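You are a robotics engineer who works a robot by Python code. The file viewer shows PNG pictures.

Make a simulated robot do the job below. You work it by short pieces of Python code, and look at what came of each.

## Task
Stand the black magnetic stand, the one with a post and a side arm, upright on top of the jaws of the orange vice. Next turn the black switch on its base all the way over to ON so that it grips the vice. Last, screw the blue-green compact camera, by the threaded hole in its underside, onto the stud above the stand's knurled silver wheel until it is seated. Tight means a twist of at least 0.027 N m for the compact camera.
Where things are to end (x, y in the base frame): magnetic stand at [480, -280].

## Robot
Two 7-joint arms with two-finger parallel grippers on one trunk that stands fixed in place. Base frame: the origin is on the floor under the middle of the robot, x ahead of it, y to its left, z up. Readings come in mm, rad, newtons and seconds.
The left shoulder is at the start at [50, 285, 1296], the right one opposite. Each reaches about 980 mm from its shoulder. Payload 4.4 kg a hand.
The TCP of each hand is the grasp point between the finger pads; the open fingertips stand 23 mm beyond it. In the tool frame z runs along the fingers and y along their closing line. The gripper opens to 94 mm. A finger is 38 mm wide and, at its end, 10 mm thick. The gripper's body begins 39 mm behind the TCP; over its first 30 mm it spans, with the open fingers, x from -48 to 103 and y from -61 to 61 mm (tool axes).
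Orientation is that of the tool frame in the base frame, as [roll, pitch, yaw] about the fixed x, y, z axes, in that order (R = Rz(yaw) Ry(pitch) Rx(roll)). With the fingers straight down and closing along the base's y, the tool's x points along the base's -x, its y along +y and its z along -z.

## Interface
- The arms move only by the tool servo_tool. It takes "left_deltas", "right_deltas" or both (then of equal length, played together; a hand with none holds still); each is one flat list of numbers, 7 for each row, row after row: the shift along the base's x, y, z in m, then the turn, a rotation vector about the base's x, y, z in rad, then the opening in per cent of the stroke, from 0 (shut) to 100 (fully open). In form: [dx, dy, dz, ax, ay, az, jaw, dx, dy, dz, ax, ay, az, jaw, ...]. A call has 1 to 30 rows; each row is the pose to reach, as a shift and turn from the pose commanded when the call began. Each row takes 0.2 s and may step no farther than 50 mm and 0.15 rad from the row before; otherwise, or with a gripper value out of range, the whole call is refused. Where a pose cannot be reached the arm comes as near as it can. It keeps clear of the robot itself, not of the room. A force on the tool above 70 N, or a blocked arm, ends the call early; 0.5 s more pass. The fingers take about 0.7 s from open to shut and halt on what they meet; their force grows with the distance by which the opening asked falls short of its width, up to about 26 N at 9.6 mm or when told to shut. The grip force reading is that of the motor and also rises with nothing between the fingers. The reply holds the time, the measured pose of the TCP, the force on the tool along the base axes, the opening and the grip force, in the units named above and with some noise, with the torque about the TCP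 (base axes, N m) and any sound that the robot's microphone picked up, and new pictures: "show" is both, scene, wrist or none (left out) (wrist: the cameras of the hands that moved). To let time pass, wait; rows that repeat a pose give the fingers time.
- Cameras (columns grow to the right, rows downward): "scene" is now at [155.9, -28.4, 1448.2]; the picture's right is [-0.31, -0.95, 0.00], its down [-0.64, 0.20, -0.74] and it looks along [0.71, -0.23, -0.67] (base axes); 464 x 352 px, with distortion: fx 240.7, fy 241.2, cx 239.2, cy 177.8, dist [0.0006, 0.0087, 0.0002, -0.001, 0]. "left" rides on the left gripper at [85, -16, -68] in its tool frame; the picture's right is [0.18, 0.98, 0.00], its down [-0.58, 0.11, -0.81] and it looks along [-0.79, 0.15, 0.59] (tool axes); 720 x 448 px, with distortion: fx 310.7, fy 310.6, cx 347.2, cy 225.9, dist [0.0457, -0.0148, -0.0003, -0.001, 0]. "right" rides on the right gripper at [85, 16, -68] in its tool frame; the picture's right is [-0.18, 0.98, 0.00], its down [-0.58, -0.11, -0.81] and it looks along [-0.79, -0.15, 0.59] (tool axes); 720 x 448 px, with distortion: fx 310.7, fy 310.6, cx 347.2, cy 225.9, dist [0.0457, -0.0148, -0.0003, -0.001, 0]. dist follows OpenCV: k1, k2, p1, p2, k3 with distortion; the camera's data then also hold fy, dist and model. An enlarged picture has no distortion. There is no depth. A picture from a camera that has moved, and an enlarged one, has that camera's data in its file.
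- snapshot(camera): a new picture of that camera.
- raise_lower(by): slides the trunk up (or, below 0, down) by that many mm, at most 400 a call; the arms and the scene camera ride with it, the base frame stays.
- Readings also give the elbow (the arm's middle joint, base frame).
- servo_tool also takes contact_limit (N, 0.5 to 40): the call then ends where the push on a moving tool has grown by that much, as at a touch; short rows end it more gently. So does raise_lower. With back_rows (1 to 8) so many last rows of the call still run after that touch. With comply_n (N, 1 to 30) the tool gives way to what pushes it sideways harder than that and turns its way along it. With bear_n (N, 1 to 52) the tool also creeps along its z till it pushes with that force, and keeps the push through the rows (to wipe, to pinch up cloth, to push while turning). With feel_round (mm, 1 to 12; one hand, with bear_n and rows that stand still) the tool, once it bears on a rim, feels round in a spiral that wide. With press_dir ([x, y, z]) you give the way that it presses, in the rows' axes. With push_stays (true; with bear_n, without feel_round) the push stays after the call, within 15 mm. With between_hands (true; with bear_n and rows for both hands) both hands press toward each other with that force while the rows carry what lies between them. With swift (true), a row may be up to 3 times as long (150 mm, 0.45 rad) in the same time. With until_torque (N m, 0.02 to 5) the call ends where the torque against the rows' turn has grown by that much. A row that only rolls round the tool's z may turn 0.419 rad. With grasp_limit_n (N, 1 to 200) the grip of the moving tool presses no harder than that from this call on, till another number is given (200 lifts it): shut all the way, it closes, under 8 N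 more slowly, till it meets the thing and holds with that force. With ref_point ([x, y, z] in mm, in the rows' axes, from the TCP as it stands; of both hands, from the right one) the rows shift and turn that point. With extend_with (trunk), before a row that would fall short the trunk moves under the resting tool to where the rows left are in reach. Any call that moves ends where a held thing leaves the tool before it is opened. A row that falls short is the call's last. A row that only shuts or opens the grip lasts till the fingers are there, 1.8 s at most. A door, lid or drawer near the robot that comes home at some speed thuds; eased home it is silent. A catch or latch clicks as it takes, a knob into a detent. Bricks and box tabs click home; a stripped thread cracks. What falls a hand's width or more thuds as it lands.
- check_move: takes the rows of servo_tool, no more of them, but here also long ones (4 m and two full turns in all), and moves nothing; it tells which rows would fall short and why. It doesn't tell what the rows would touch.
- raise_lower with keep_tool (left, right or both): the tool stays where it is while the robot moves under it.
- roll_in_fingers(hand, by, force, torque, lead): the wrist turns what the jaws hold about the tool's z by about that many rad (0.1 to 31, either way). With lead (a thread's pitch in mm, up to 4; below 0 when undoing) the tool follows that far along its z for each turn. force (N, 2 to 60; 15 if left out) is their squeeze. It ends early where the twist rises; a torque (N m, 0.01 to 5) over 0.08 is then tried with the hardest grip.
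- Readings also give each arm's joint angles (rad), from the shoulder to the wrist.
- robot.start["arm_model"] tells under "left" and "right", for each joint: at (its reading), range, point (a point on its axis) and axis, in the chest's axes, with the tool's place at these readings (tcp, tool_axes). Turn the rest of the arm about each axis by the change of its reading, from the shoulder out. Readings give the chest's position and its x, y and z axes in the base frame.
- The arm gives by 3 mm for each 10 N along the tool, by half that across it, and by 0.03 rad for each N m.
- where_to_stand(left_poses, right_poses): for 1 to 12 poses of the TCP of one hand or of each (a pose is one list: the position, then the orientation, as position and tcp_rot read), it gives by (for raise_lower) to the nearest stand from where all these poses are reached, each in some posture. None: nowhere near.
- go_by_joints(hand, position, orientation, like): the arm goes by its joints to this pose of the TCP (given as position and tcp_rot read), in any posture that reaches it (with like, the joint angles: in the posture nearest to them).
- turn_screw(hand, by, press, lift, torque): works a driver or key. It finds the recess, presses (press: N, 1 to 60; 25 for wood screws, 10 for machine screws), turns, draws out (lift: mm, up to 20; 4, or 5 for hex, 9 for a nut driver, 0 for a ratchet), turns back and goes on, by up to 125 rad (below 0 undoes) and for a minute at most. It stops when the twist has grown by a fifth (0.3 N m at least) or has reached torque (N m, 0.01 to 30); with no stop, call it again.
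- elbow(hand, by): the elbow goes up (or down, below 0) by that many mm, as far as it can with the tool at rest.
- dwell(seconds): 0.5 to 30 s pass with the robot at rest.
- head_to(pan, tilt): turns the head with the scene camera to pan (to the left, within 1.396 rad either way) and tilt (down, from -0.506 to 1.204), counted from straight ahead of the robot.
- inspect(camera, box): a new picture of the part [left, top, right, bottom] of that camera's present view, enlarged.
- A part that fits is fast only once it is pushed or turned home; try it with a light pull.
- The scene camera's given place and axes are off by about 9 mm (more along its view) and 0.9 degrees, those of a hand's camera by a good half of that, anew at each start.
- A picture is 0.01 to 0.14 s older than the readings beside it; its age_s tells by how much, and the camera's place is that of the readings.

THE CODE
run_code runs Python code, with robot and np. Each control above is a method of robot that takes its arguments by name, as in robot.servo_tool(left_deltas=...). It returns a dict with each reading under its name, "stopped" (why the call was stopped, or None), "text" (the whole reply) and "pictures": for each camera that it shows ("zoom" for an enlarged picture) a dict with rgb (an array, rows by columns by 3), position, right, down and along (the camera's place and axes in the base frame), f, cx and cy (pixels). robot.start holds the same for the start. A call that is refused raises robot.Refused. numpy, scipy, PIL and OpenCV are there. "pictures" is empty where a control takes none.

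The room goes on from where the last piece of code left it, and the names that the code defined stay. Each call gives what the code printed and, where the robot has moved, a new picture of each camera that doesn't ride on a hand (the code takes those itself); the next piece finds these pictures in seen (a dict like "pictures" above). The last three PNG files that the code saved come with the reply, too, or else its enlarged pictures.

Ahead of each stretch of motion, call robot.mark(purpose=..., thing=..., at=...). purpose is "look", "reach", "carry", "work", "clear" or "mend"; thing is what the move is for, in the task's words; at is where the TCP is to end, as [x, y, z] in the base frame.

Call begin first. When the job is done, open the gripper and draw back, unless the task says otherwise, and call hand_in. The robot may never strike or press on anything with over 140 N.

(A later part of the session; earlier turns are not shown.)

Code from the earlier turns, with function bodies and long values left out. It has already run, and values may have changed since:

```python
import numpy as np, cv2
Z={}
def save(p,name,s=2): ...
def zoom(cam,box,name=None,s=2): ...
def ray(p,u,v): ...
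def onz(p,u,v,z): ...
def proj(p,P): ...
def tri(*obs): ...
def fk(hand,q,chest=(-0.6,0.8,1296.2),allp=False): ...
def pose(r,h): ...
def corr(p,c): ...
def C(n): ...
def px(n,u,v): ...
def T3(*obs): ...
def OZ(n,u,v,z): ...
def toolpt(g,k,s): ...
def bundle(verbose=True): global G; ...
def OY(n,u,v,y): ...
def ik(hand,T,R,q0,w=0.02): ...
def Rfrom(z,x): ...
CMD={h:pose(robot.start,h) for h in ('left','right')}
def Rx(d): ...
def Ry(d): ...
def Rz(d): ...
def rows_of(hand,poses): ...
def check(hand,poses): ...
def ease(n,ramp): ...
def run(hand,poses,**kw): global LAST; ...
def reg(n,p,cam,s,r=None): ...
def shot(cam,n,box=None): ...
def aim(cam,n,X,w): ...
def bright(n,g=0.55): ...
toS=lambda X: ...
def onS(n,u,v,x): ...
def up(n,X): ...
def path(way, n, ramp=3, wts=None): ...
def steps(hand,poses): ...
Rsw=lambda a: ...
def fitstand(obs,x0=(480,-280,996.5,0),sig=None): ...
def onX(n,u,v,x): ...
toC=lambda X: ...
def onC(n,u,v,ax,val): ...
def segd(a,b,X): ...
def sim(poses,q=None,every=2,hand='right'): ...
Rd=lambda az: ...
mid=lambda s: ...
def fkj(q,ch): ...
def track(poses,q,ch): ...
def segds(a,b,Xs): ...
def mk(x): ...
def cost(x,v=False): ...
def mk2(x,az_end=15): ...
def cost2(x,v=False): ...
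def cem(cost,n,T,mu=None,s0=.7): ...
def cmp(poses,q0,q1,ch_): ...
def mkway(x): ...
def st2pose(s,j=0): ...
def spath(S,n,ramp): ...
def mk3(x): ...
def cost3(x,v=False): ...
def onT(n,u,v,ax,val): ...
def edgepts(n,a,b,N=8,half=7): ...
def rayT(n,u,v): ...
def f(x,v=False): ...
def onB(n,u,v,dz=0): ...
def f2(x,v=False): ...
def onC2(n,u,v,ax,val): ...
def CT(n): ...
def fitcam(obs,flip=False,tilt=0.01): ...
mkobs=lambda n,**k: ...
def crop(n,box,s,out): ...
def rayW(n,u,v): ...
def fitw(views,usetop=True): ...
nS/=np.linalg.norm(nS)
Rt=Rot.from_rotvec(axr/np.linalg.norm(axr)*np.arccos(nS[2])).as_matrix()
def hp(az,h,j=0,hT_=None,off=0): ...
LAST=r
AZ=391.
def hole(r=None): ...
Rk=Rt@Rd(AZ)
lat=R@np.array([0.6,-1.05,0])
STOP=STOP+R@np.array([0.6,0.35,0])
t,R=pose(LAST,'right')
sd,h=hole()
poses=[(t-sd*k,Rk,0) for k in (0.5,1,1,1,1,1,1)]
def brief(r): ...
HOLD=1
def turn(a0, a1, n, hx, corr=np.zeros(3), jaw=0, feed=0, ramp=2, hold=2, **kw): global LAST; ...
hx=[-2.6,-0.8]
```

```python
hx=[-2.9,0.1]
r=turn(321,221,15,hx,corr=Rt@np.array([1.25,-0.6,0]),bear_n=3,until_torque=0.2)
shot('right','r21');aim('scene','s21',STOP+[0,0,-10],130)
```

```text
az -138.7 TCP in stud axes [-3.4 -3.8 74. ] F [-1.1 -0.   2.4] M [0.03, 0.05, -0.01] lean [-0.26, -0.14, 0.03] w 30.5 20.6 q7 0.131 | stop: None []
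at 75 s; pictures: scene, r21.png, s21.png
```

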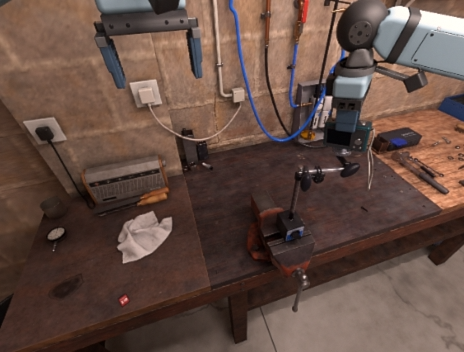

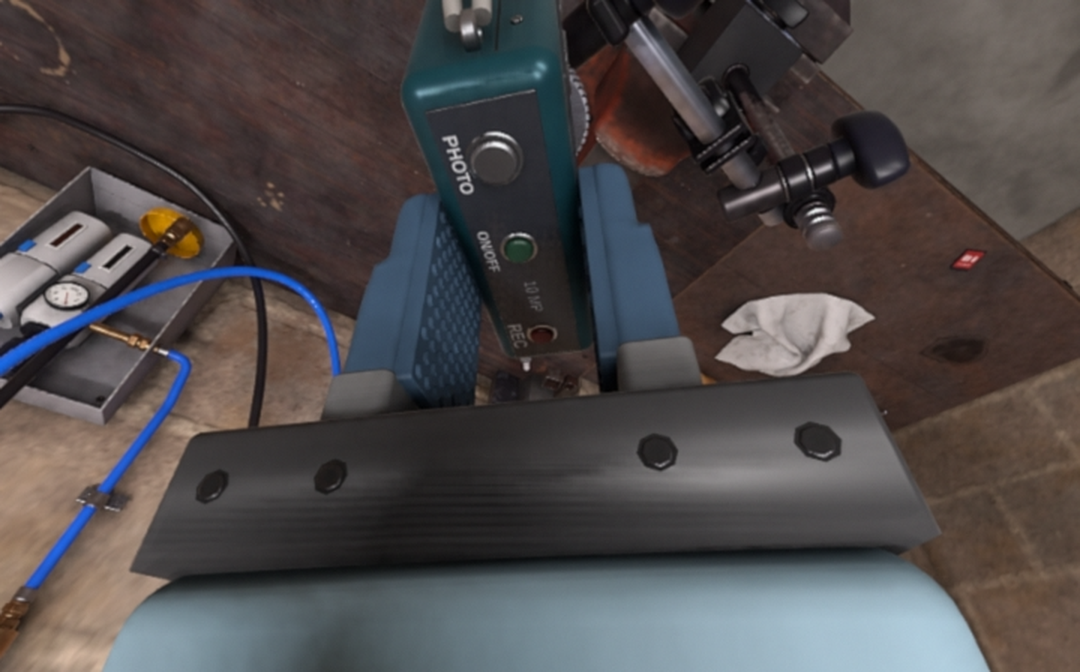

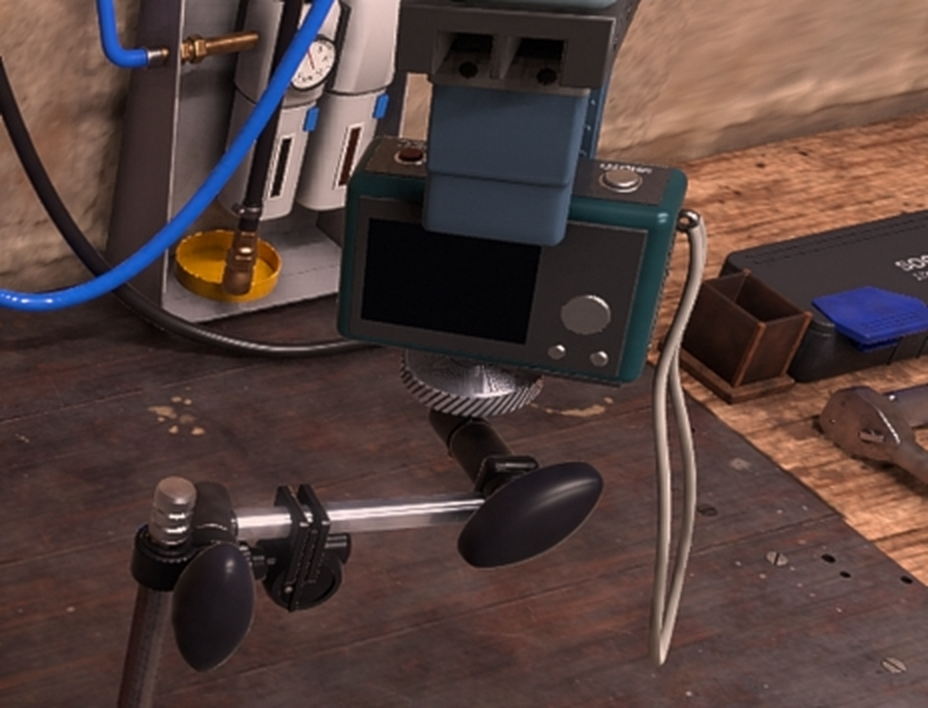

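```python
r=turn(221,136,13,hx,corr=Rt@np.array([-0.3,0,0]),bear_n=3,until_torque=0.15)
shot('right','r22');aim('scene','s22',STOP+[-20,20,-25],150)
```

```text
az 136.4 TCP in stud axes [-2.9  1.8 73.1] F [0.6 0.3 1.9] M [0.01, 0.06, -0.02] lean [-0.28, -0.3, 0.06] w 30.5 20.6 q7 1.625 | stop: None []
at 80 s; pictures: scene, r22.png, s22.png
```

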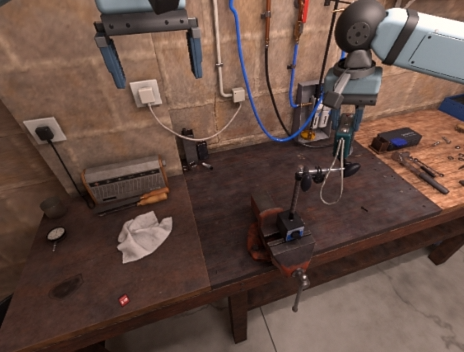

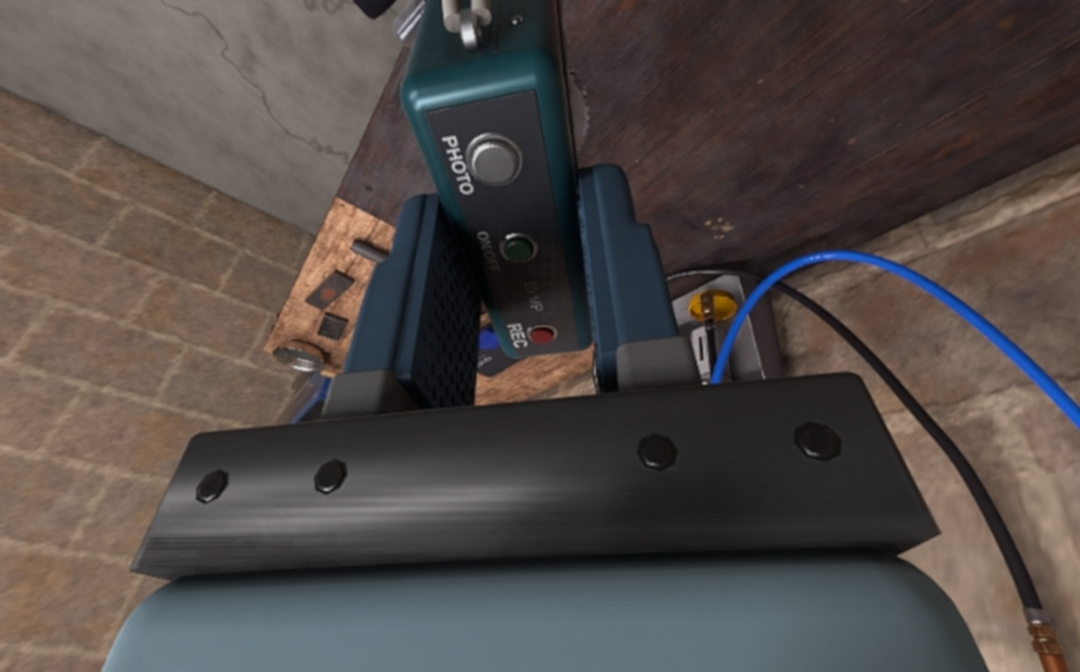

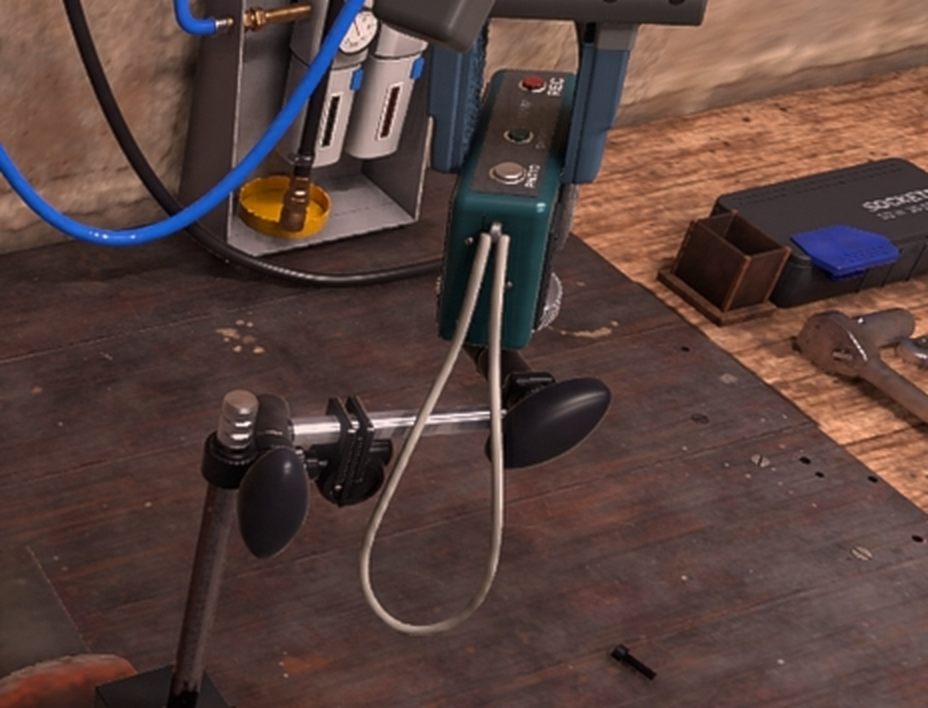

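```python
r=turn(136,66,11,hx,corr=Rt@np.array([0.15,0.1,0]),bear_n=3,until_torque=0.15)
shot('right','r23');aim('scene','s23',STOP+[-20,30,-25],150)
```

```text
az 66.0 TCP in stud axes [ 0.7  2.9 72.2] F [ 0.8 -1.1  3.1] M [0.24, 0.13, 0.01] lean [-0.26, -0.17, 0.04] w 30.5 20.7 q7 2.85 | stop: None []
at 85 s; pictures: scene, r23.png, s23.png
```

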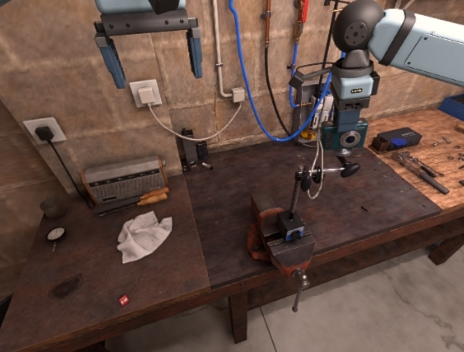

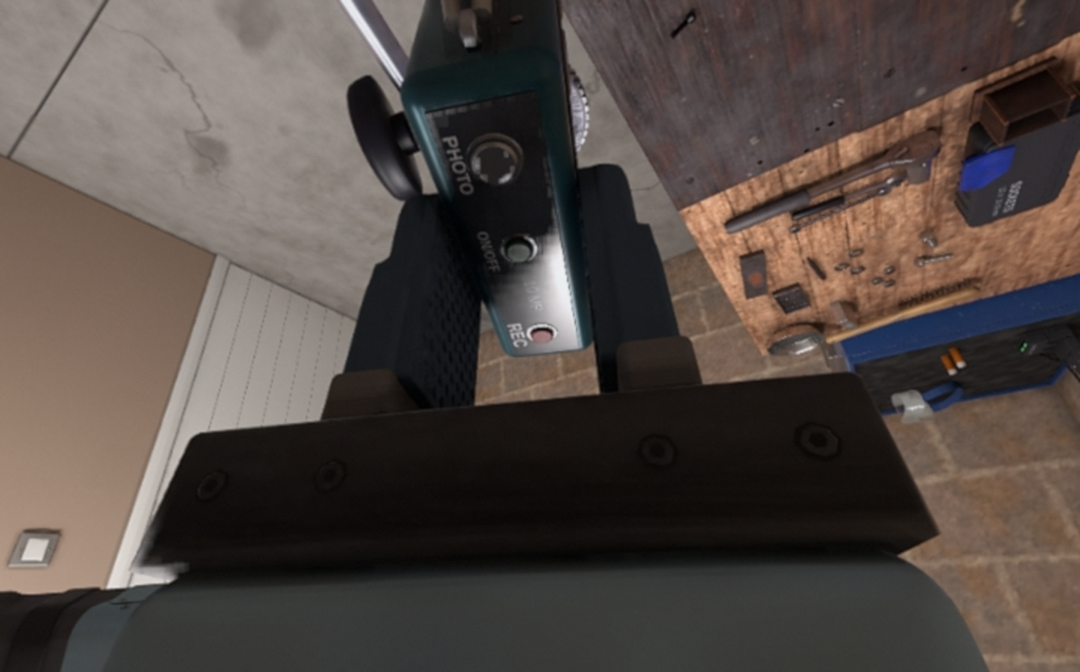

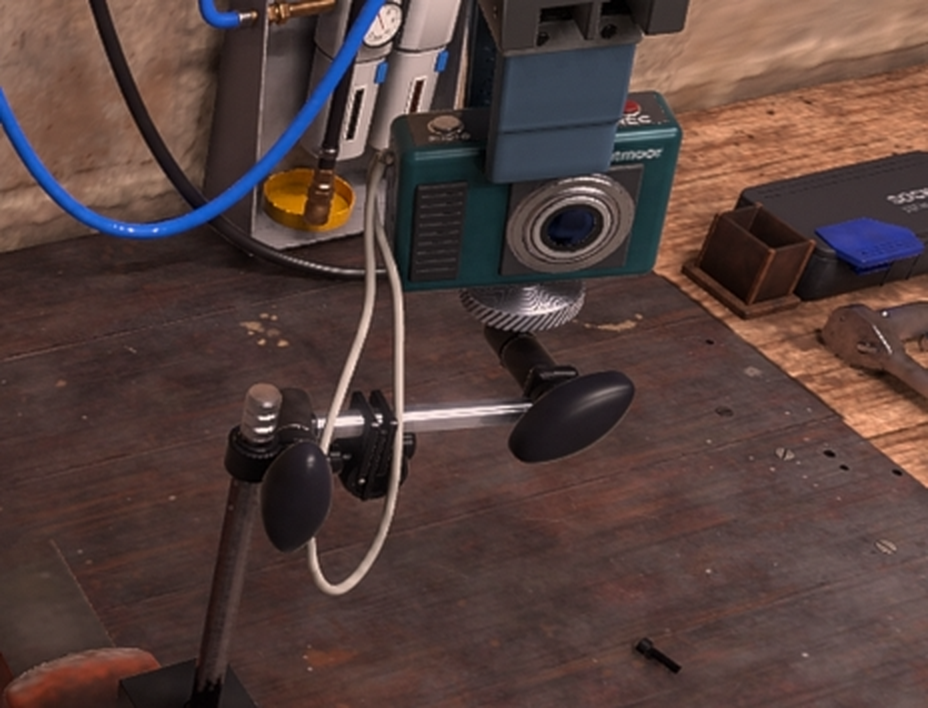

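```python
rows=[]
for k in (1,2,2,2): rows+=list(nS*k/1000)+[0,0,0,0]
r=robot.servo_tool(right_deltas=[float(v) for v in rows]);LAST=r;brief(r)
aim('scene','s24',np.array([475,-315,1190.]),78);bright('s24',.7)
aim('right','r24',pose(r,'right')[0]-15*nS,300);bright('r24',.7)
```

```text
az 66.1 TCP in stud axes [ 0.7  3.  72.2] F [ 0.2  0.2 -0.6] M [0.24, 0.14, 0.0] lean [-0.14, -0.33, 0.06] w 30.5 20.4 q7 2.85 | stop: None []
at 86 s; pictures: scene, s24.png, r24.png
```

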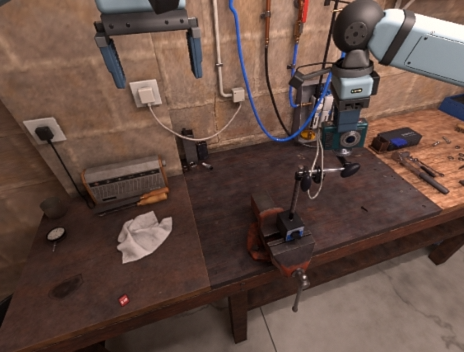

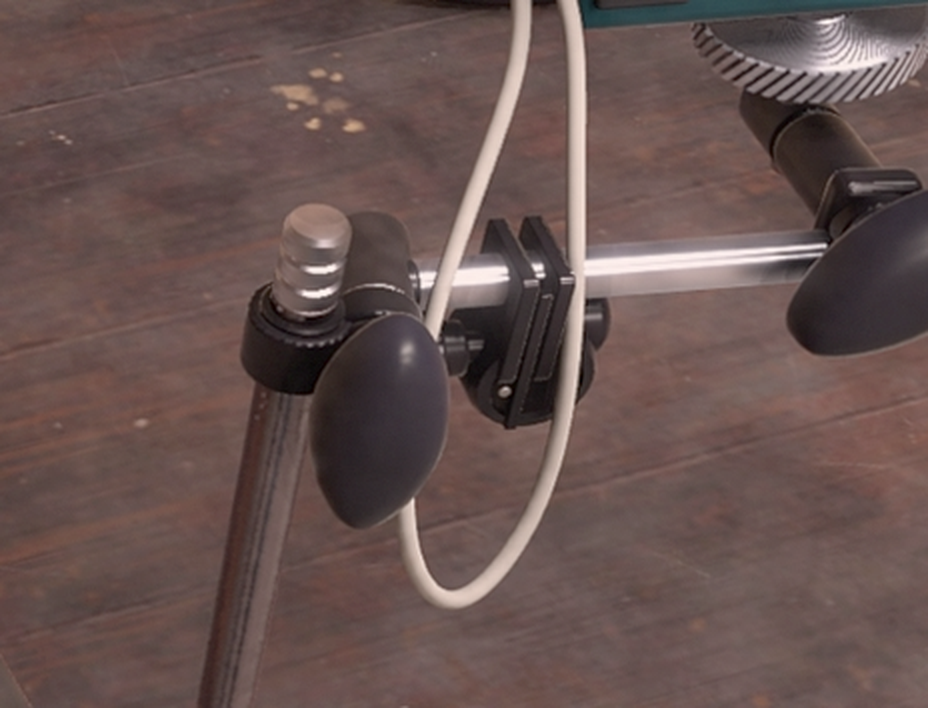

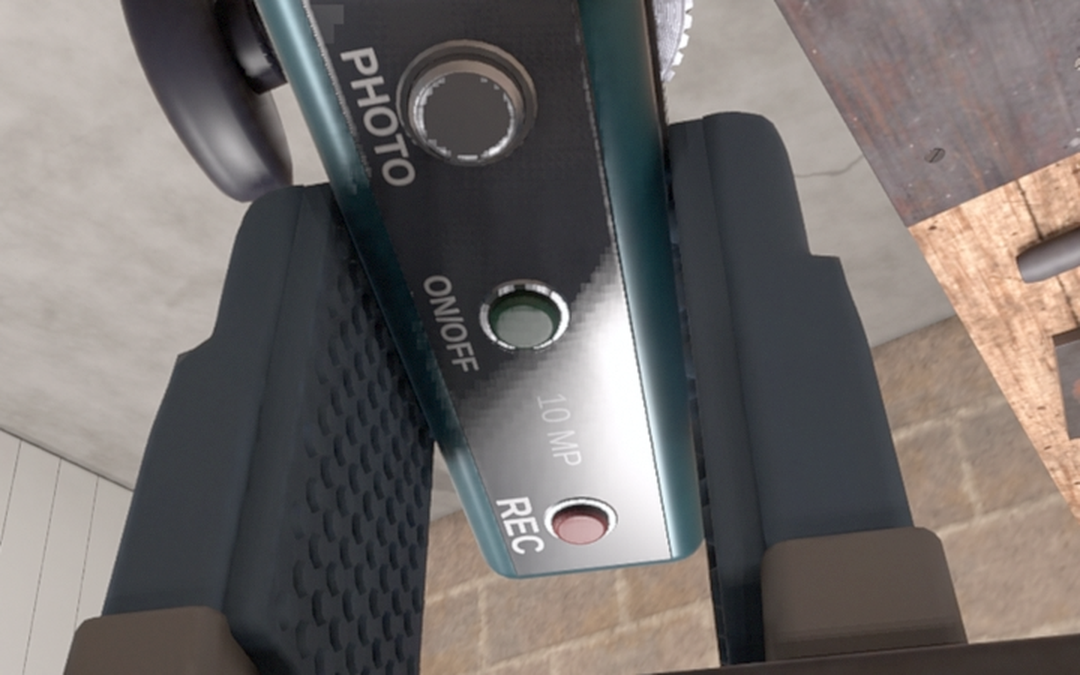

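```python
rows=[]
for k in (1.1,2.2,2.2,2.2): rows+=list(nS*k/1000)+[0,0,0,0]
r=robot.servo_tool(right_deltas=[float(v) for v in rows]);LAST=r;brief(r)
fitcam(mkobs('r24',rec=(580,525),onoff=(525,320),photo=(467,115),labFR=(514,576),labFL=(671,559)))
```

```text
az 66.0 TCP in stud axes [ 0.6  3.  72.3] F [ 0.4  0.  -8.4] M [0.23, 0.12, -0.02] lean [-0.06, -0.13, 0.02] w 30.8 21.0 q7 2.852 | stop: None []
top centre in tool [ 0.8 -0.1 13.4] rot [0.  0.2 0.1] res 0.37
at 86 s; pictures: scene
```

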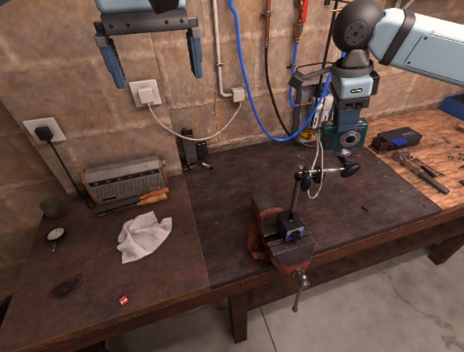

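```python
HOLD=0
def send(rows,**kw):
    global LAST
    flat=[]
    for d,a,j in rows: flat+=list(np.array(d,float)/1000)+list(nS*np.radians(a))+[j]
    r=robot.servo_tool(right_deltas=[float(v) for v in flat],**kw);LAST=r;brief(r);return r
def back_rows(lat,dz,back=180,start=np.zeros(3),close=True):
    up_=start+lat+18*nS;dn=start+lat+dz*nS
    rows=[(start,0,48),(start+lat*.5+10*nS,0,48),(up_,4,48)]
    n=int(np.ceil((back-8)/22.5))
    rows+=[(up_,4+(back-8)*k/n,48) for k in range(1,n+1)]
    rows+=[(up_-3*nS,back,48),(dn+6*nS,back,46),(dn,back,43)]
    if close: rows+=[(dn,back,0),(dn,back,0)]
    return rows
lat=-2.9*(Rt@Rd(66))[:,0]
robot.mark(purpose='work',thing='screw the compact camera onto the stud',at=[float(v) for v in STOP+72*nS])
st=-2.4*nS
r=send([(st,0,0)]+back_rows(lat,0,start=st,close=False))
aim('right','r25',pose(r,'right')[0]-15*nS,300);bright('r25',.7);aim('scene','s25',STOP+[-20,30,-5],150)
```

```text
az -113.7 TCP in stud axes [ 0.3 -2.3 76.2] F [-0.   0.6  0.5] M [-0.0, -0.02, 0.05] lean [-0.2, -0.02, 0.01] w 40.8 0.0 q7 -0.302 | stop: None []
at 90 s; pictures: scene, r25.png, s25.png
```

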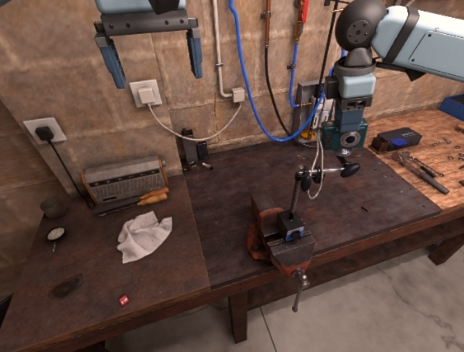

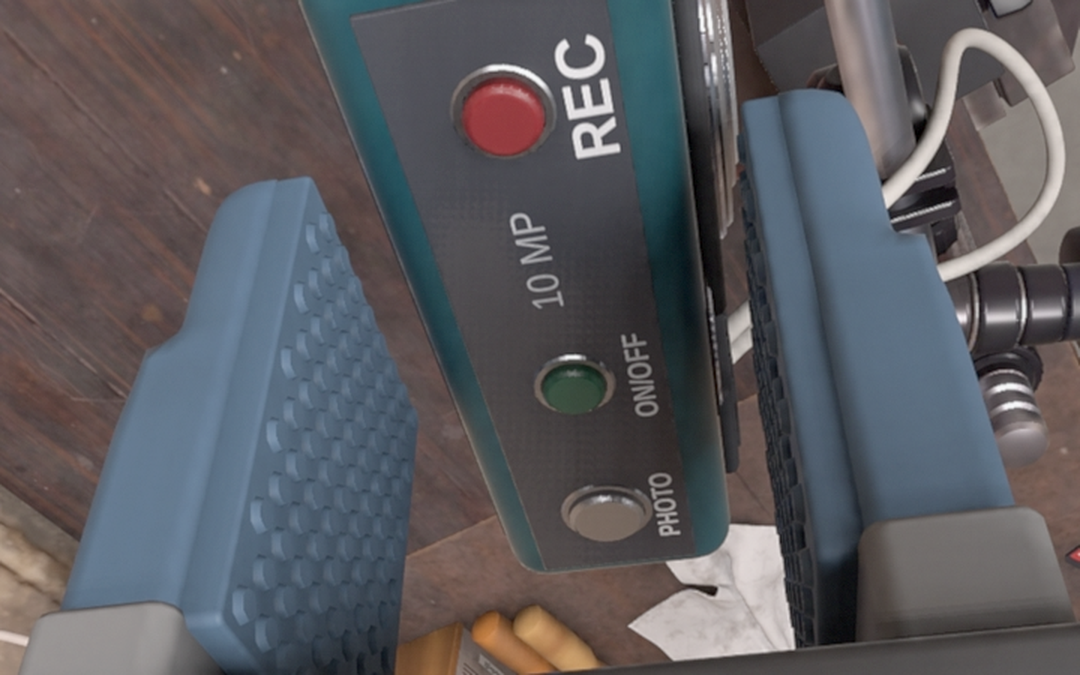

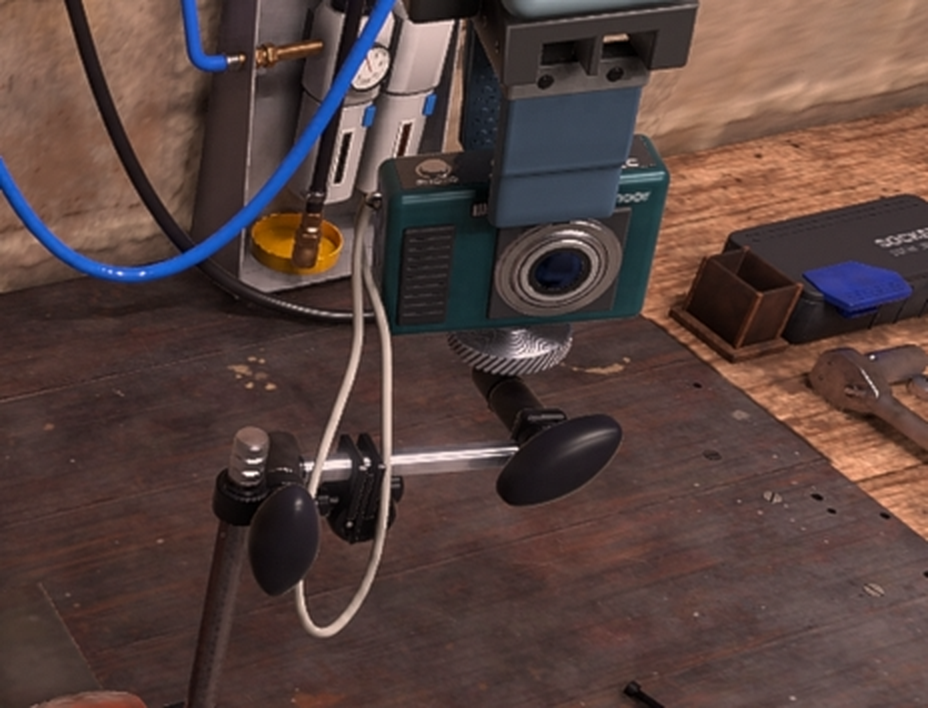

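```python
pc,Rc=fitcam(mkobs('r25',rec=(504,118),onoff=(574,389),photo=(606,517),labFL=(351,16),labNL=(543,570),labNR=(697,555)),flip=True)
print('hole in tool',pc+Rc@np.array([3.7,0,0]))
r=robot.snapshot(camera='right');print(r['text'][:400])
```

```text
top centre in tool [-2.8  0.7 14.2] rot [-0.   0.8  0.6] res 0.37
hole in tool [ 0.9  0.7 14.1]
taken
at 90 s; pictures: none, as the robot has not moved
```

```python
Rn=Rt@Rd(246);d0=Rn@np.array([0.4,0.3,1.5])
r=send([(d0,0,40),(d0,0,0),(d0,0,0),(d0,0,0)],grasp_limit_n=12)
def fwd(a,n,ramp=2,lat=np.zeros(3),feed=1.27,hold=2,**kw):
    ss=list(ease(n,ramp))+[1]*hold
    return send([(lat*min(1,(i+1)/3)-nS*feed*a*s/360,-a*s,0) for i,s in enumerate(ss)],**kw)
r=fwd(60,9,until_torque=0.1)
aim('scene','s26',STOP+[-10,30,-5],130);bright('s26',.75);shot('right','r26')
```

```text
az -113.7 TCP in stud axes [-1.3 -1.8 72.1] F [ 0.3 -0.   0.2] M [0.01, 0.05, -0.03] lean [-0.2, -0.02, 0.01] w 30.6 10.4 q7 -0.302 | stop: None []
az -173.8 TCP in stud axes [-2.5 -0.9 73.5] F [-2.3  1.  -0.1] M [0.0, -0.01, -0.02] lean [-0.1, -0.22, 0.04] w 30.6 10.0 q7 0.747 | stop: None []
at 94 s; pictures: scene, s26.png, r26.png
```

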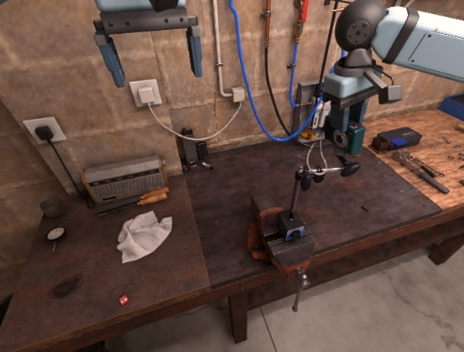

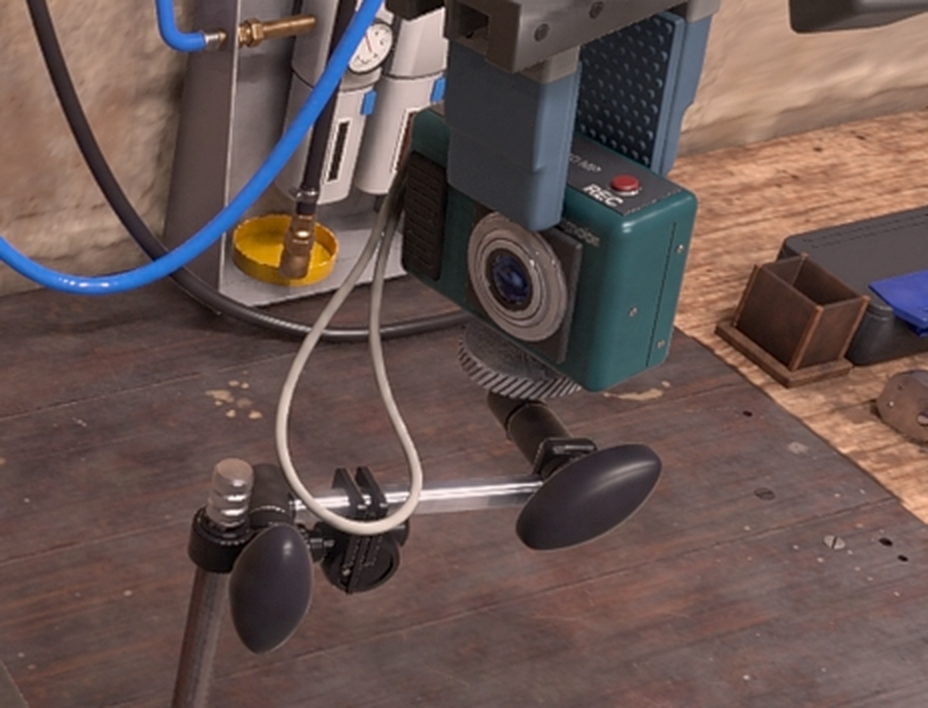

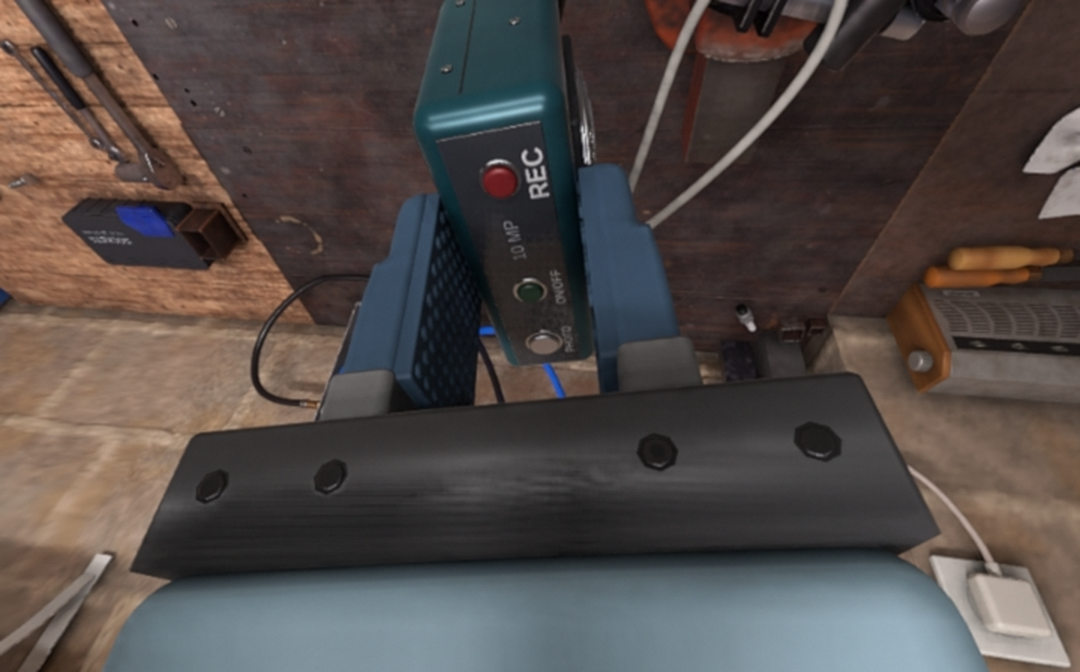

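```python
r=fwd(120,16,lat=Rt@np.array([-0.5,0.25,0]),until_torque=0.1)
aim('scene','s27',STOP+[-10,10,-5],150);bright('s27',.75);shot('right','r27')
```

```text
az 65.8 TCP in stud axes [-1.  -0.3 72.4] F [3.6 1.9 1.4] M [-0.01, -0.01, 0.02] lean [-0.1, 0.04, -0.0] w 30.6 10.0 q7 2.85 | stop: None []
at 99 s; pictures: scene, s27.png, r27.png
```

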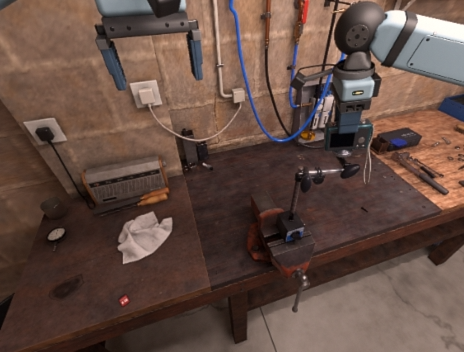

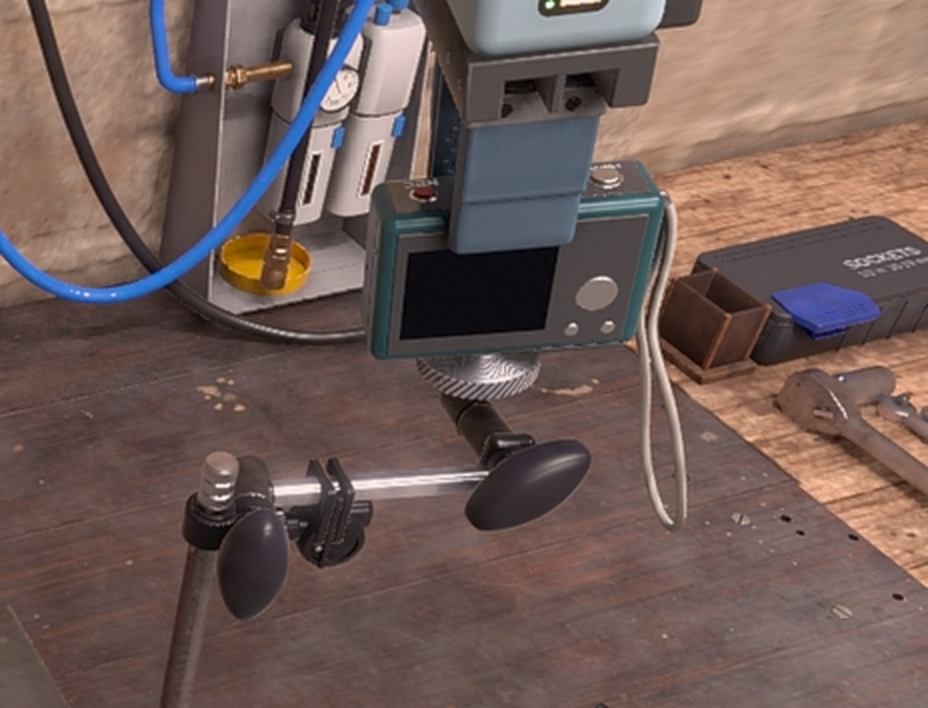

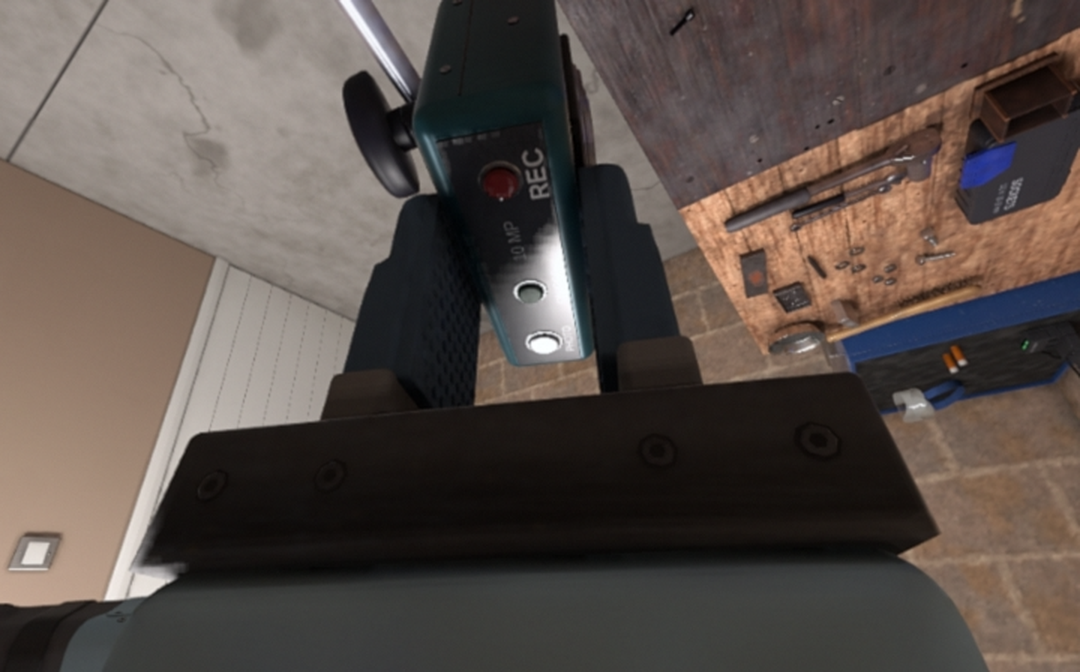

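```python
BOX=[305,112,383,171]
shot('scene','g0',BOX)
def cycle(lat=np.zeros(3),dz=0,n=16,ut=0.1):
    r=send(back_rows(Rt@np.array(lat,float),dz))
    if r['stopped'] or abs(r['right_grip_width']-30.6)>1.0: print('CHECK');return r
    try: return fwd(180,n,until_torque=ut)
    except robot.Refused as e:
        print('refused',e);return fwd(180,24,until_torque=ut)
r=cycle([0.75,0.15,0],0.3)
shot('right','r28')
if not r['stopped'] and r['right_joint angles'][6]>2.7:
    r=cycle()
shot('scene','g1',BOX);shot('right','r29')
```

```text
az -113.7 TCP in stud axes [-0.2 -1.6 73.1] F [ 2.8 -1.3  0.7] M [0.02, -0.02, -0.05] lean [-0.03, 0.21, -0.03] w 30.6 12.4 q7 -0.3 | stop: None []
az 65.9 TCP in stud axes [-0.9 -1.7 71.7] F [-0.3 -2.9  2.6] M [0.01, -0.01, -0.01] lean [0.1, -0.22, 0.03] w 30.5 12.5 q7 2.848 | stop: None []
az -113.6 TCP in stud axes [-2.6 -0.7 71.9] F [-2.1  0.9 -0. ] M [0.01, -0.0, 0.0] lean [-0.03, 0.22, -0.03] w 30.6 10.5 q7 -0.302 | stop: None []
az 66.2 TCP in stud axes [-2.  -0.7 71. ] F [0.5 0.  0.5] M [0.05, 0.07, -0.01] lean [0.03, -0.2, 0.03] w 30.6 10.3 q7 2.841 | stop: None []
at 118 s; pictures: scene, r28.png, g1.png, r29.png
```

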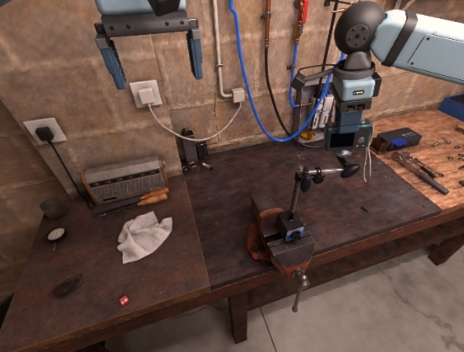

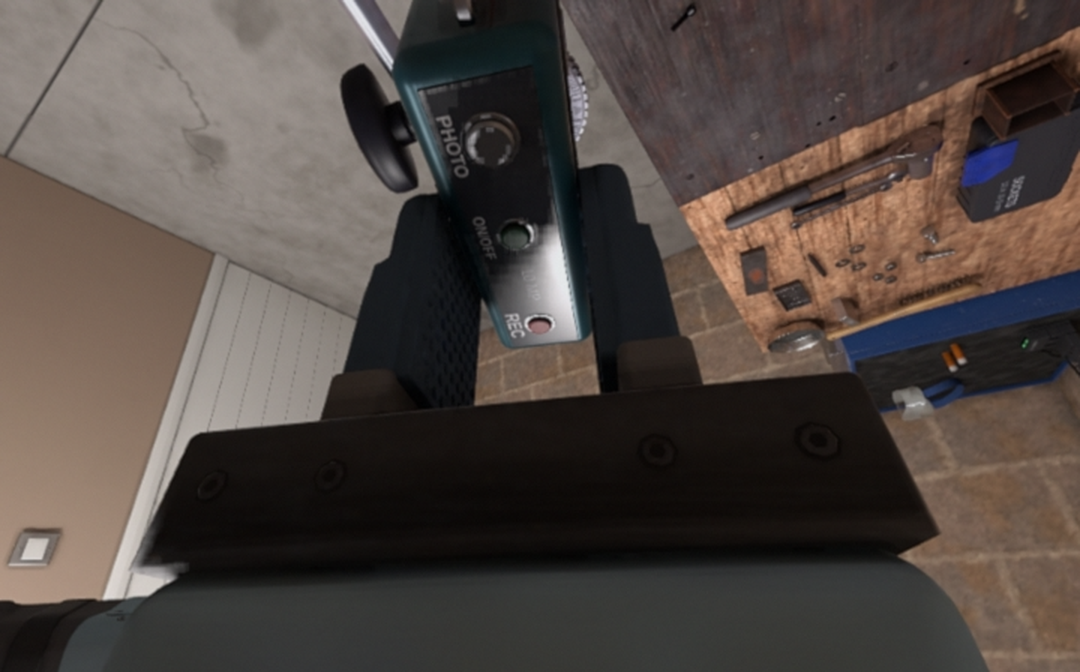

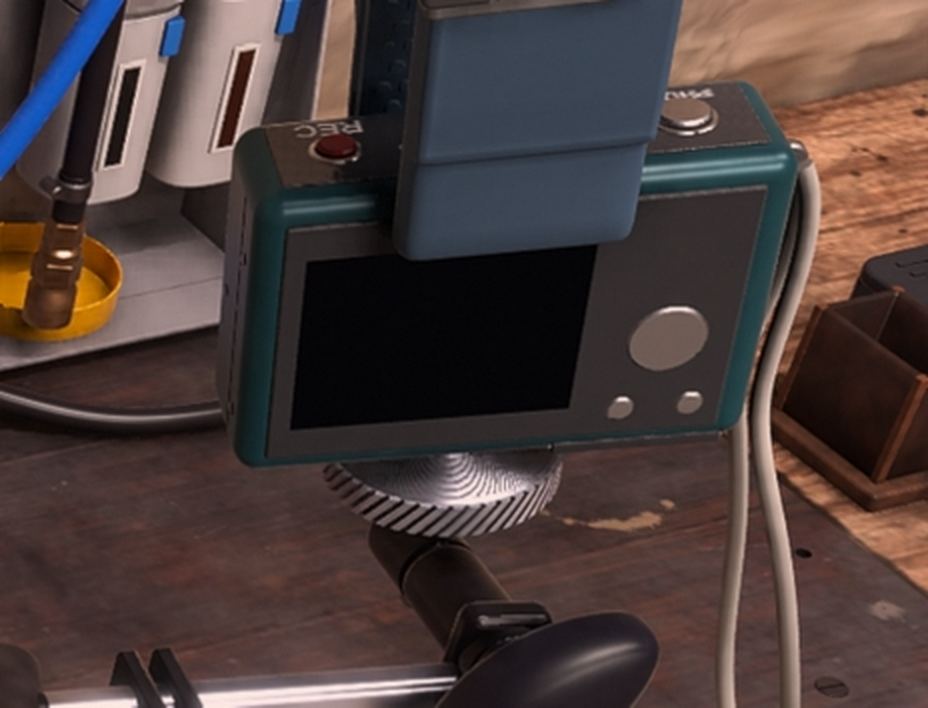

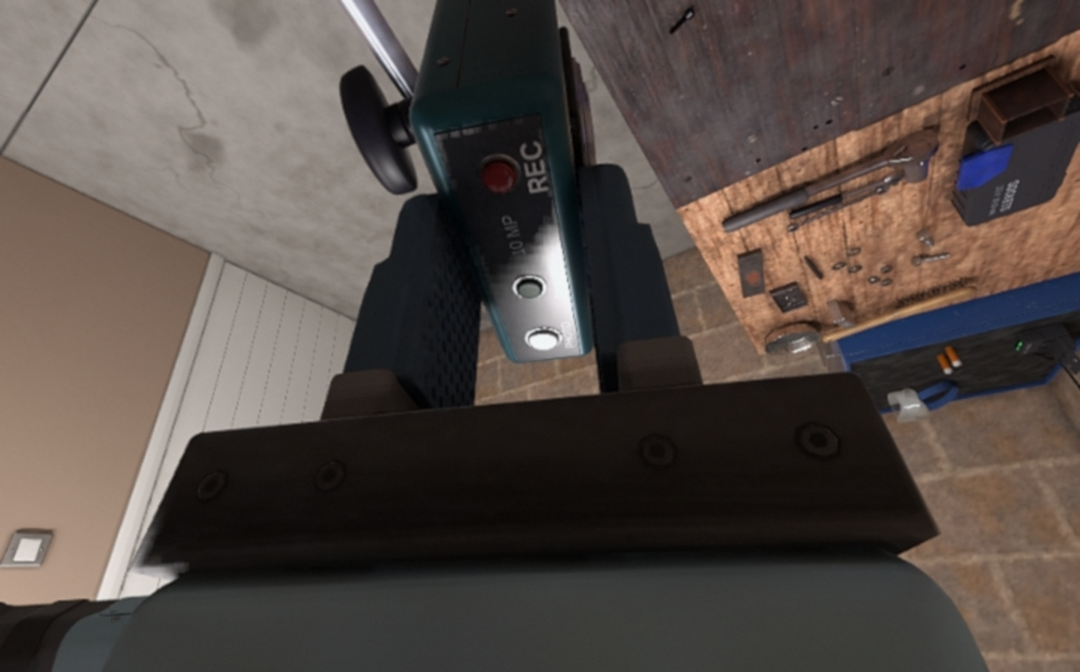

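```python
def shift(a,b,box):
    A=cv2.resize(cv2.cvtColor(Z[a]['rgb'],cv2.COLOR_RGB2GRAY),None,fx=4,fy=4,interpolation=cv2.INTER_CUBIC);B=cv2.resize(cv2.cvtColor(Z[b]['rgb'],cv2.COLOR_RGB2GRAY),None,fx=4,fy=4,interpolation=cv2.INTER_CUBIC)
    l,t_,r_,b_=[2*v for v in box];m=90
    res=cv2.matchTemplate(B[t_-m:b_+m,l-m:r_+m],A[t_:b_,l:r_],cv2.TM_CCOEFF_NORMED);_,mx,_,loc=cv2.minMaxLoc(res);return (np.array(loc)-m)/2,round(mx,2)
def sink(a,b):
    s1,m1=shift(a,b,(600,295,720,425));s2,m2=shift(a,b,(360,490,560,640))
    X=STOP+20*nS;k=up(b,X-nS)-up(b,X);print(s1,m1,s2,m2,'sink mm',round((s1-s2)@k/(k@k),2));
sink('g0','g1')
def gap(n):
    # back-plate bottom edge against the wheel's near rim
    c=C(n);Rc=Rt@Rz(66)   # camera x (REC end) when the back faces the head camera
    return Rc
Rc=Rt@Rz(66.0)
def onplane(n,uv,p0,nn):
    o_,d=ray(C(n),*px(n,*uv));return o_+d*((p0-o_)@nn)/(d@nn)
WC0=np.array([507.8,-401.8,1230.6]) # wheel centre as the head camera sees it
pb=WC0+Rc@np.array([0,15.3,0])
for k,uv in dict(plBL=(270,450),plBR=(722,424),plTL=(288,230),plTR=(767,187)).items(): print(k,Rc.T@(onplane('g1',uv,pb,Rc[:,1])-WC0))
for k,uv in dict(rimL=(324,470),rimF=(450,507),rimR=(563,463)).items(): X=Rc.T@(onplane('g1',uv,WC0,nS)-WC0);print(k,X,np.linalg.norm(X))
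```

```text
[-2.  -0.5] 0.99 [-1.5 -4.5] 0.99 sink mm 0.91
plBL [34.9 15.3 11.9]
plBR [-45.9  15.3   9.6]
plTL [35.  15.3 61.4]
plTR [-45.   15.3  61.1]
rimL [22.8  7.6 -0. ] 24.073649653133693
rimF [ 2.4 22.   0. ] 22.17833018151305
rimR [-20.2  11.2   0. ] 23.084969861499424
at 118 s; pictures: none, as the robot has not moved
```

```python
ok=True
for i in range(3):
    r=cycle(dz=0.0)
    if r['stopped'] or r['right_joint angles'][6]<2.7: ok=False;break
    if i==1: shot('scene','g2',BOX);sink('g1','g2');sink('g0','g2')
aim('scene','s30',STOP+[-10,20,-5],130);bright('s30',.75);shot('right','r30')
```

```text
az -113.8 TCP in stud axes [ 0.1 -0.5 70.5] F [ 2.6 -1.  -0.1] M [0.02, -0.03, -0.02] lean [0.03, -0.08, 0.01] w 30.6 10.5 q7 -0.298 | stop: None []
az 66.2 TCP in stud axes [-1.3 -1.4 68.5] F [-0.6 -0.3  0.1] M [0.0, 0.03, -0.02] lean [0.01, -0.26, 0.04] w 30.6 9.9 q7 2.841 | stop: None []
az -114.1 TCP in stud axes [-1.3 -0.7 71.3] F [ 3.  -1.3  0.8] M [-0.02, -0.01, 0.03] lean [0.01, 0.0, -0.0] w 30.6 10.2 q7 -0.293 | stop: None []
az 65.8 TCP in stud axes [-0.4 -1.4 69.3] F [ 0.4 -0.  -0.2] M [0.01, 0.02, -0.02] lean [-0.08, 0.09, -0.01] w 30.6 9.6 q7 2.848 | stop: None []
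[-1.5  6. ] 0.99 [ 0.  -0.5] 0.99 sink mm 1.49
[-4.  5.] 0.99 [-1.5 -5. ] 0.98 sink mm 2.3
az -114.0 TCP in stud axes [-0.9 -1.7 69.5] F [0.2 0.1 0.1] M [-0.01, 0.02, 0.02] lean [-0.06, -0.02, 0.01] w 30.5 12.6 q7 -0.297 | stop: None []
az 66.2 TCP in stud axes [-0.6 -1.2 69.1] F [-1.   1.4  0.2] M [0.03, 0.04, 0.01] lean [-0.15, -0.19, 0.04] w 30.5 13.0 q7 2.843 | stop: None []
at 145 s; pictures: scene, g2.png, s30.png, r30.png
```

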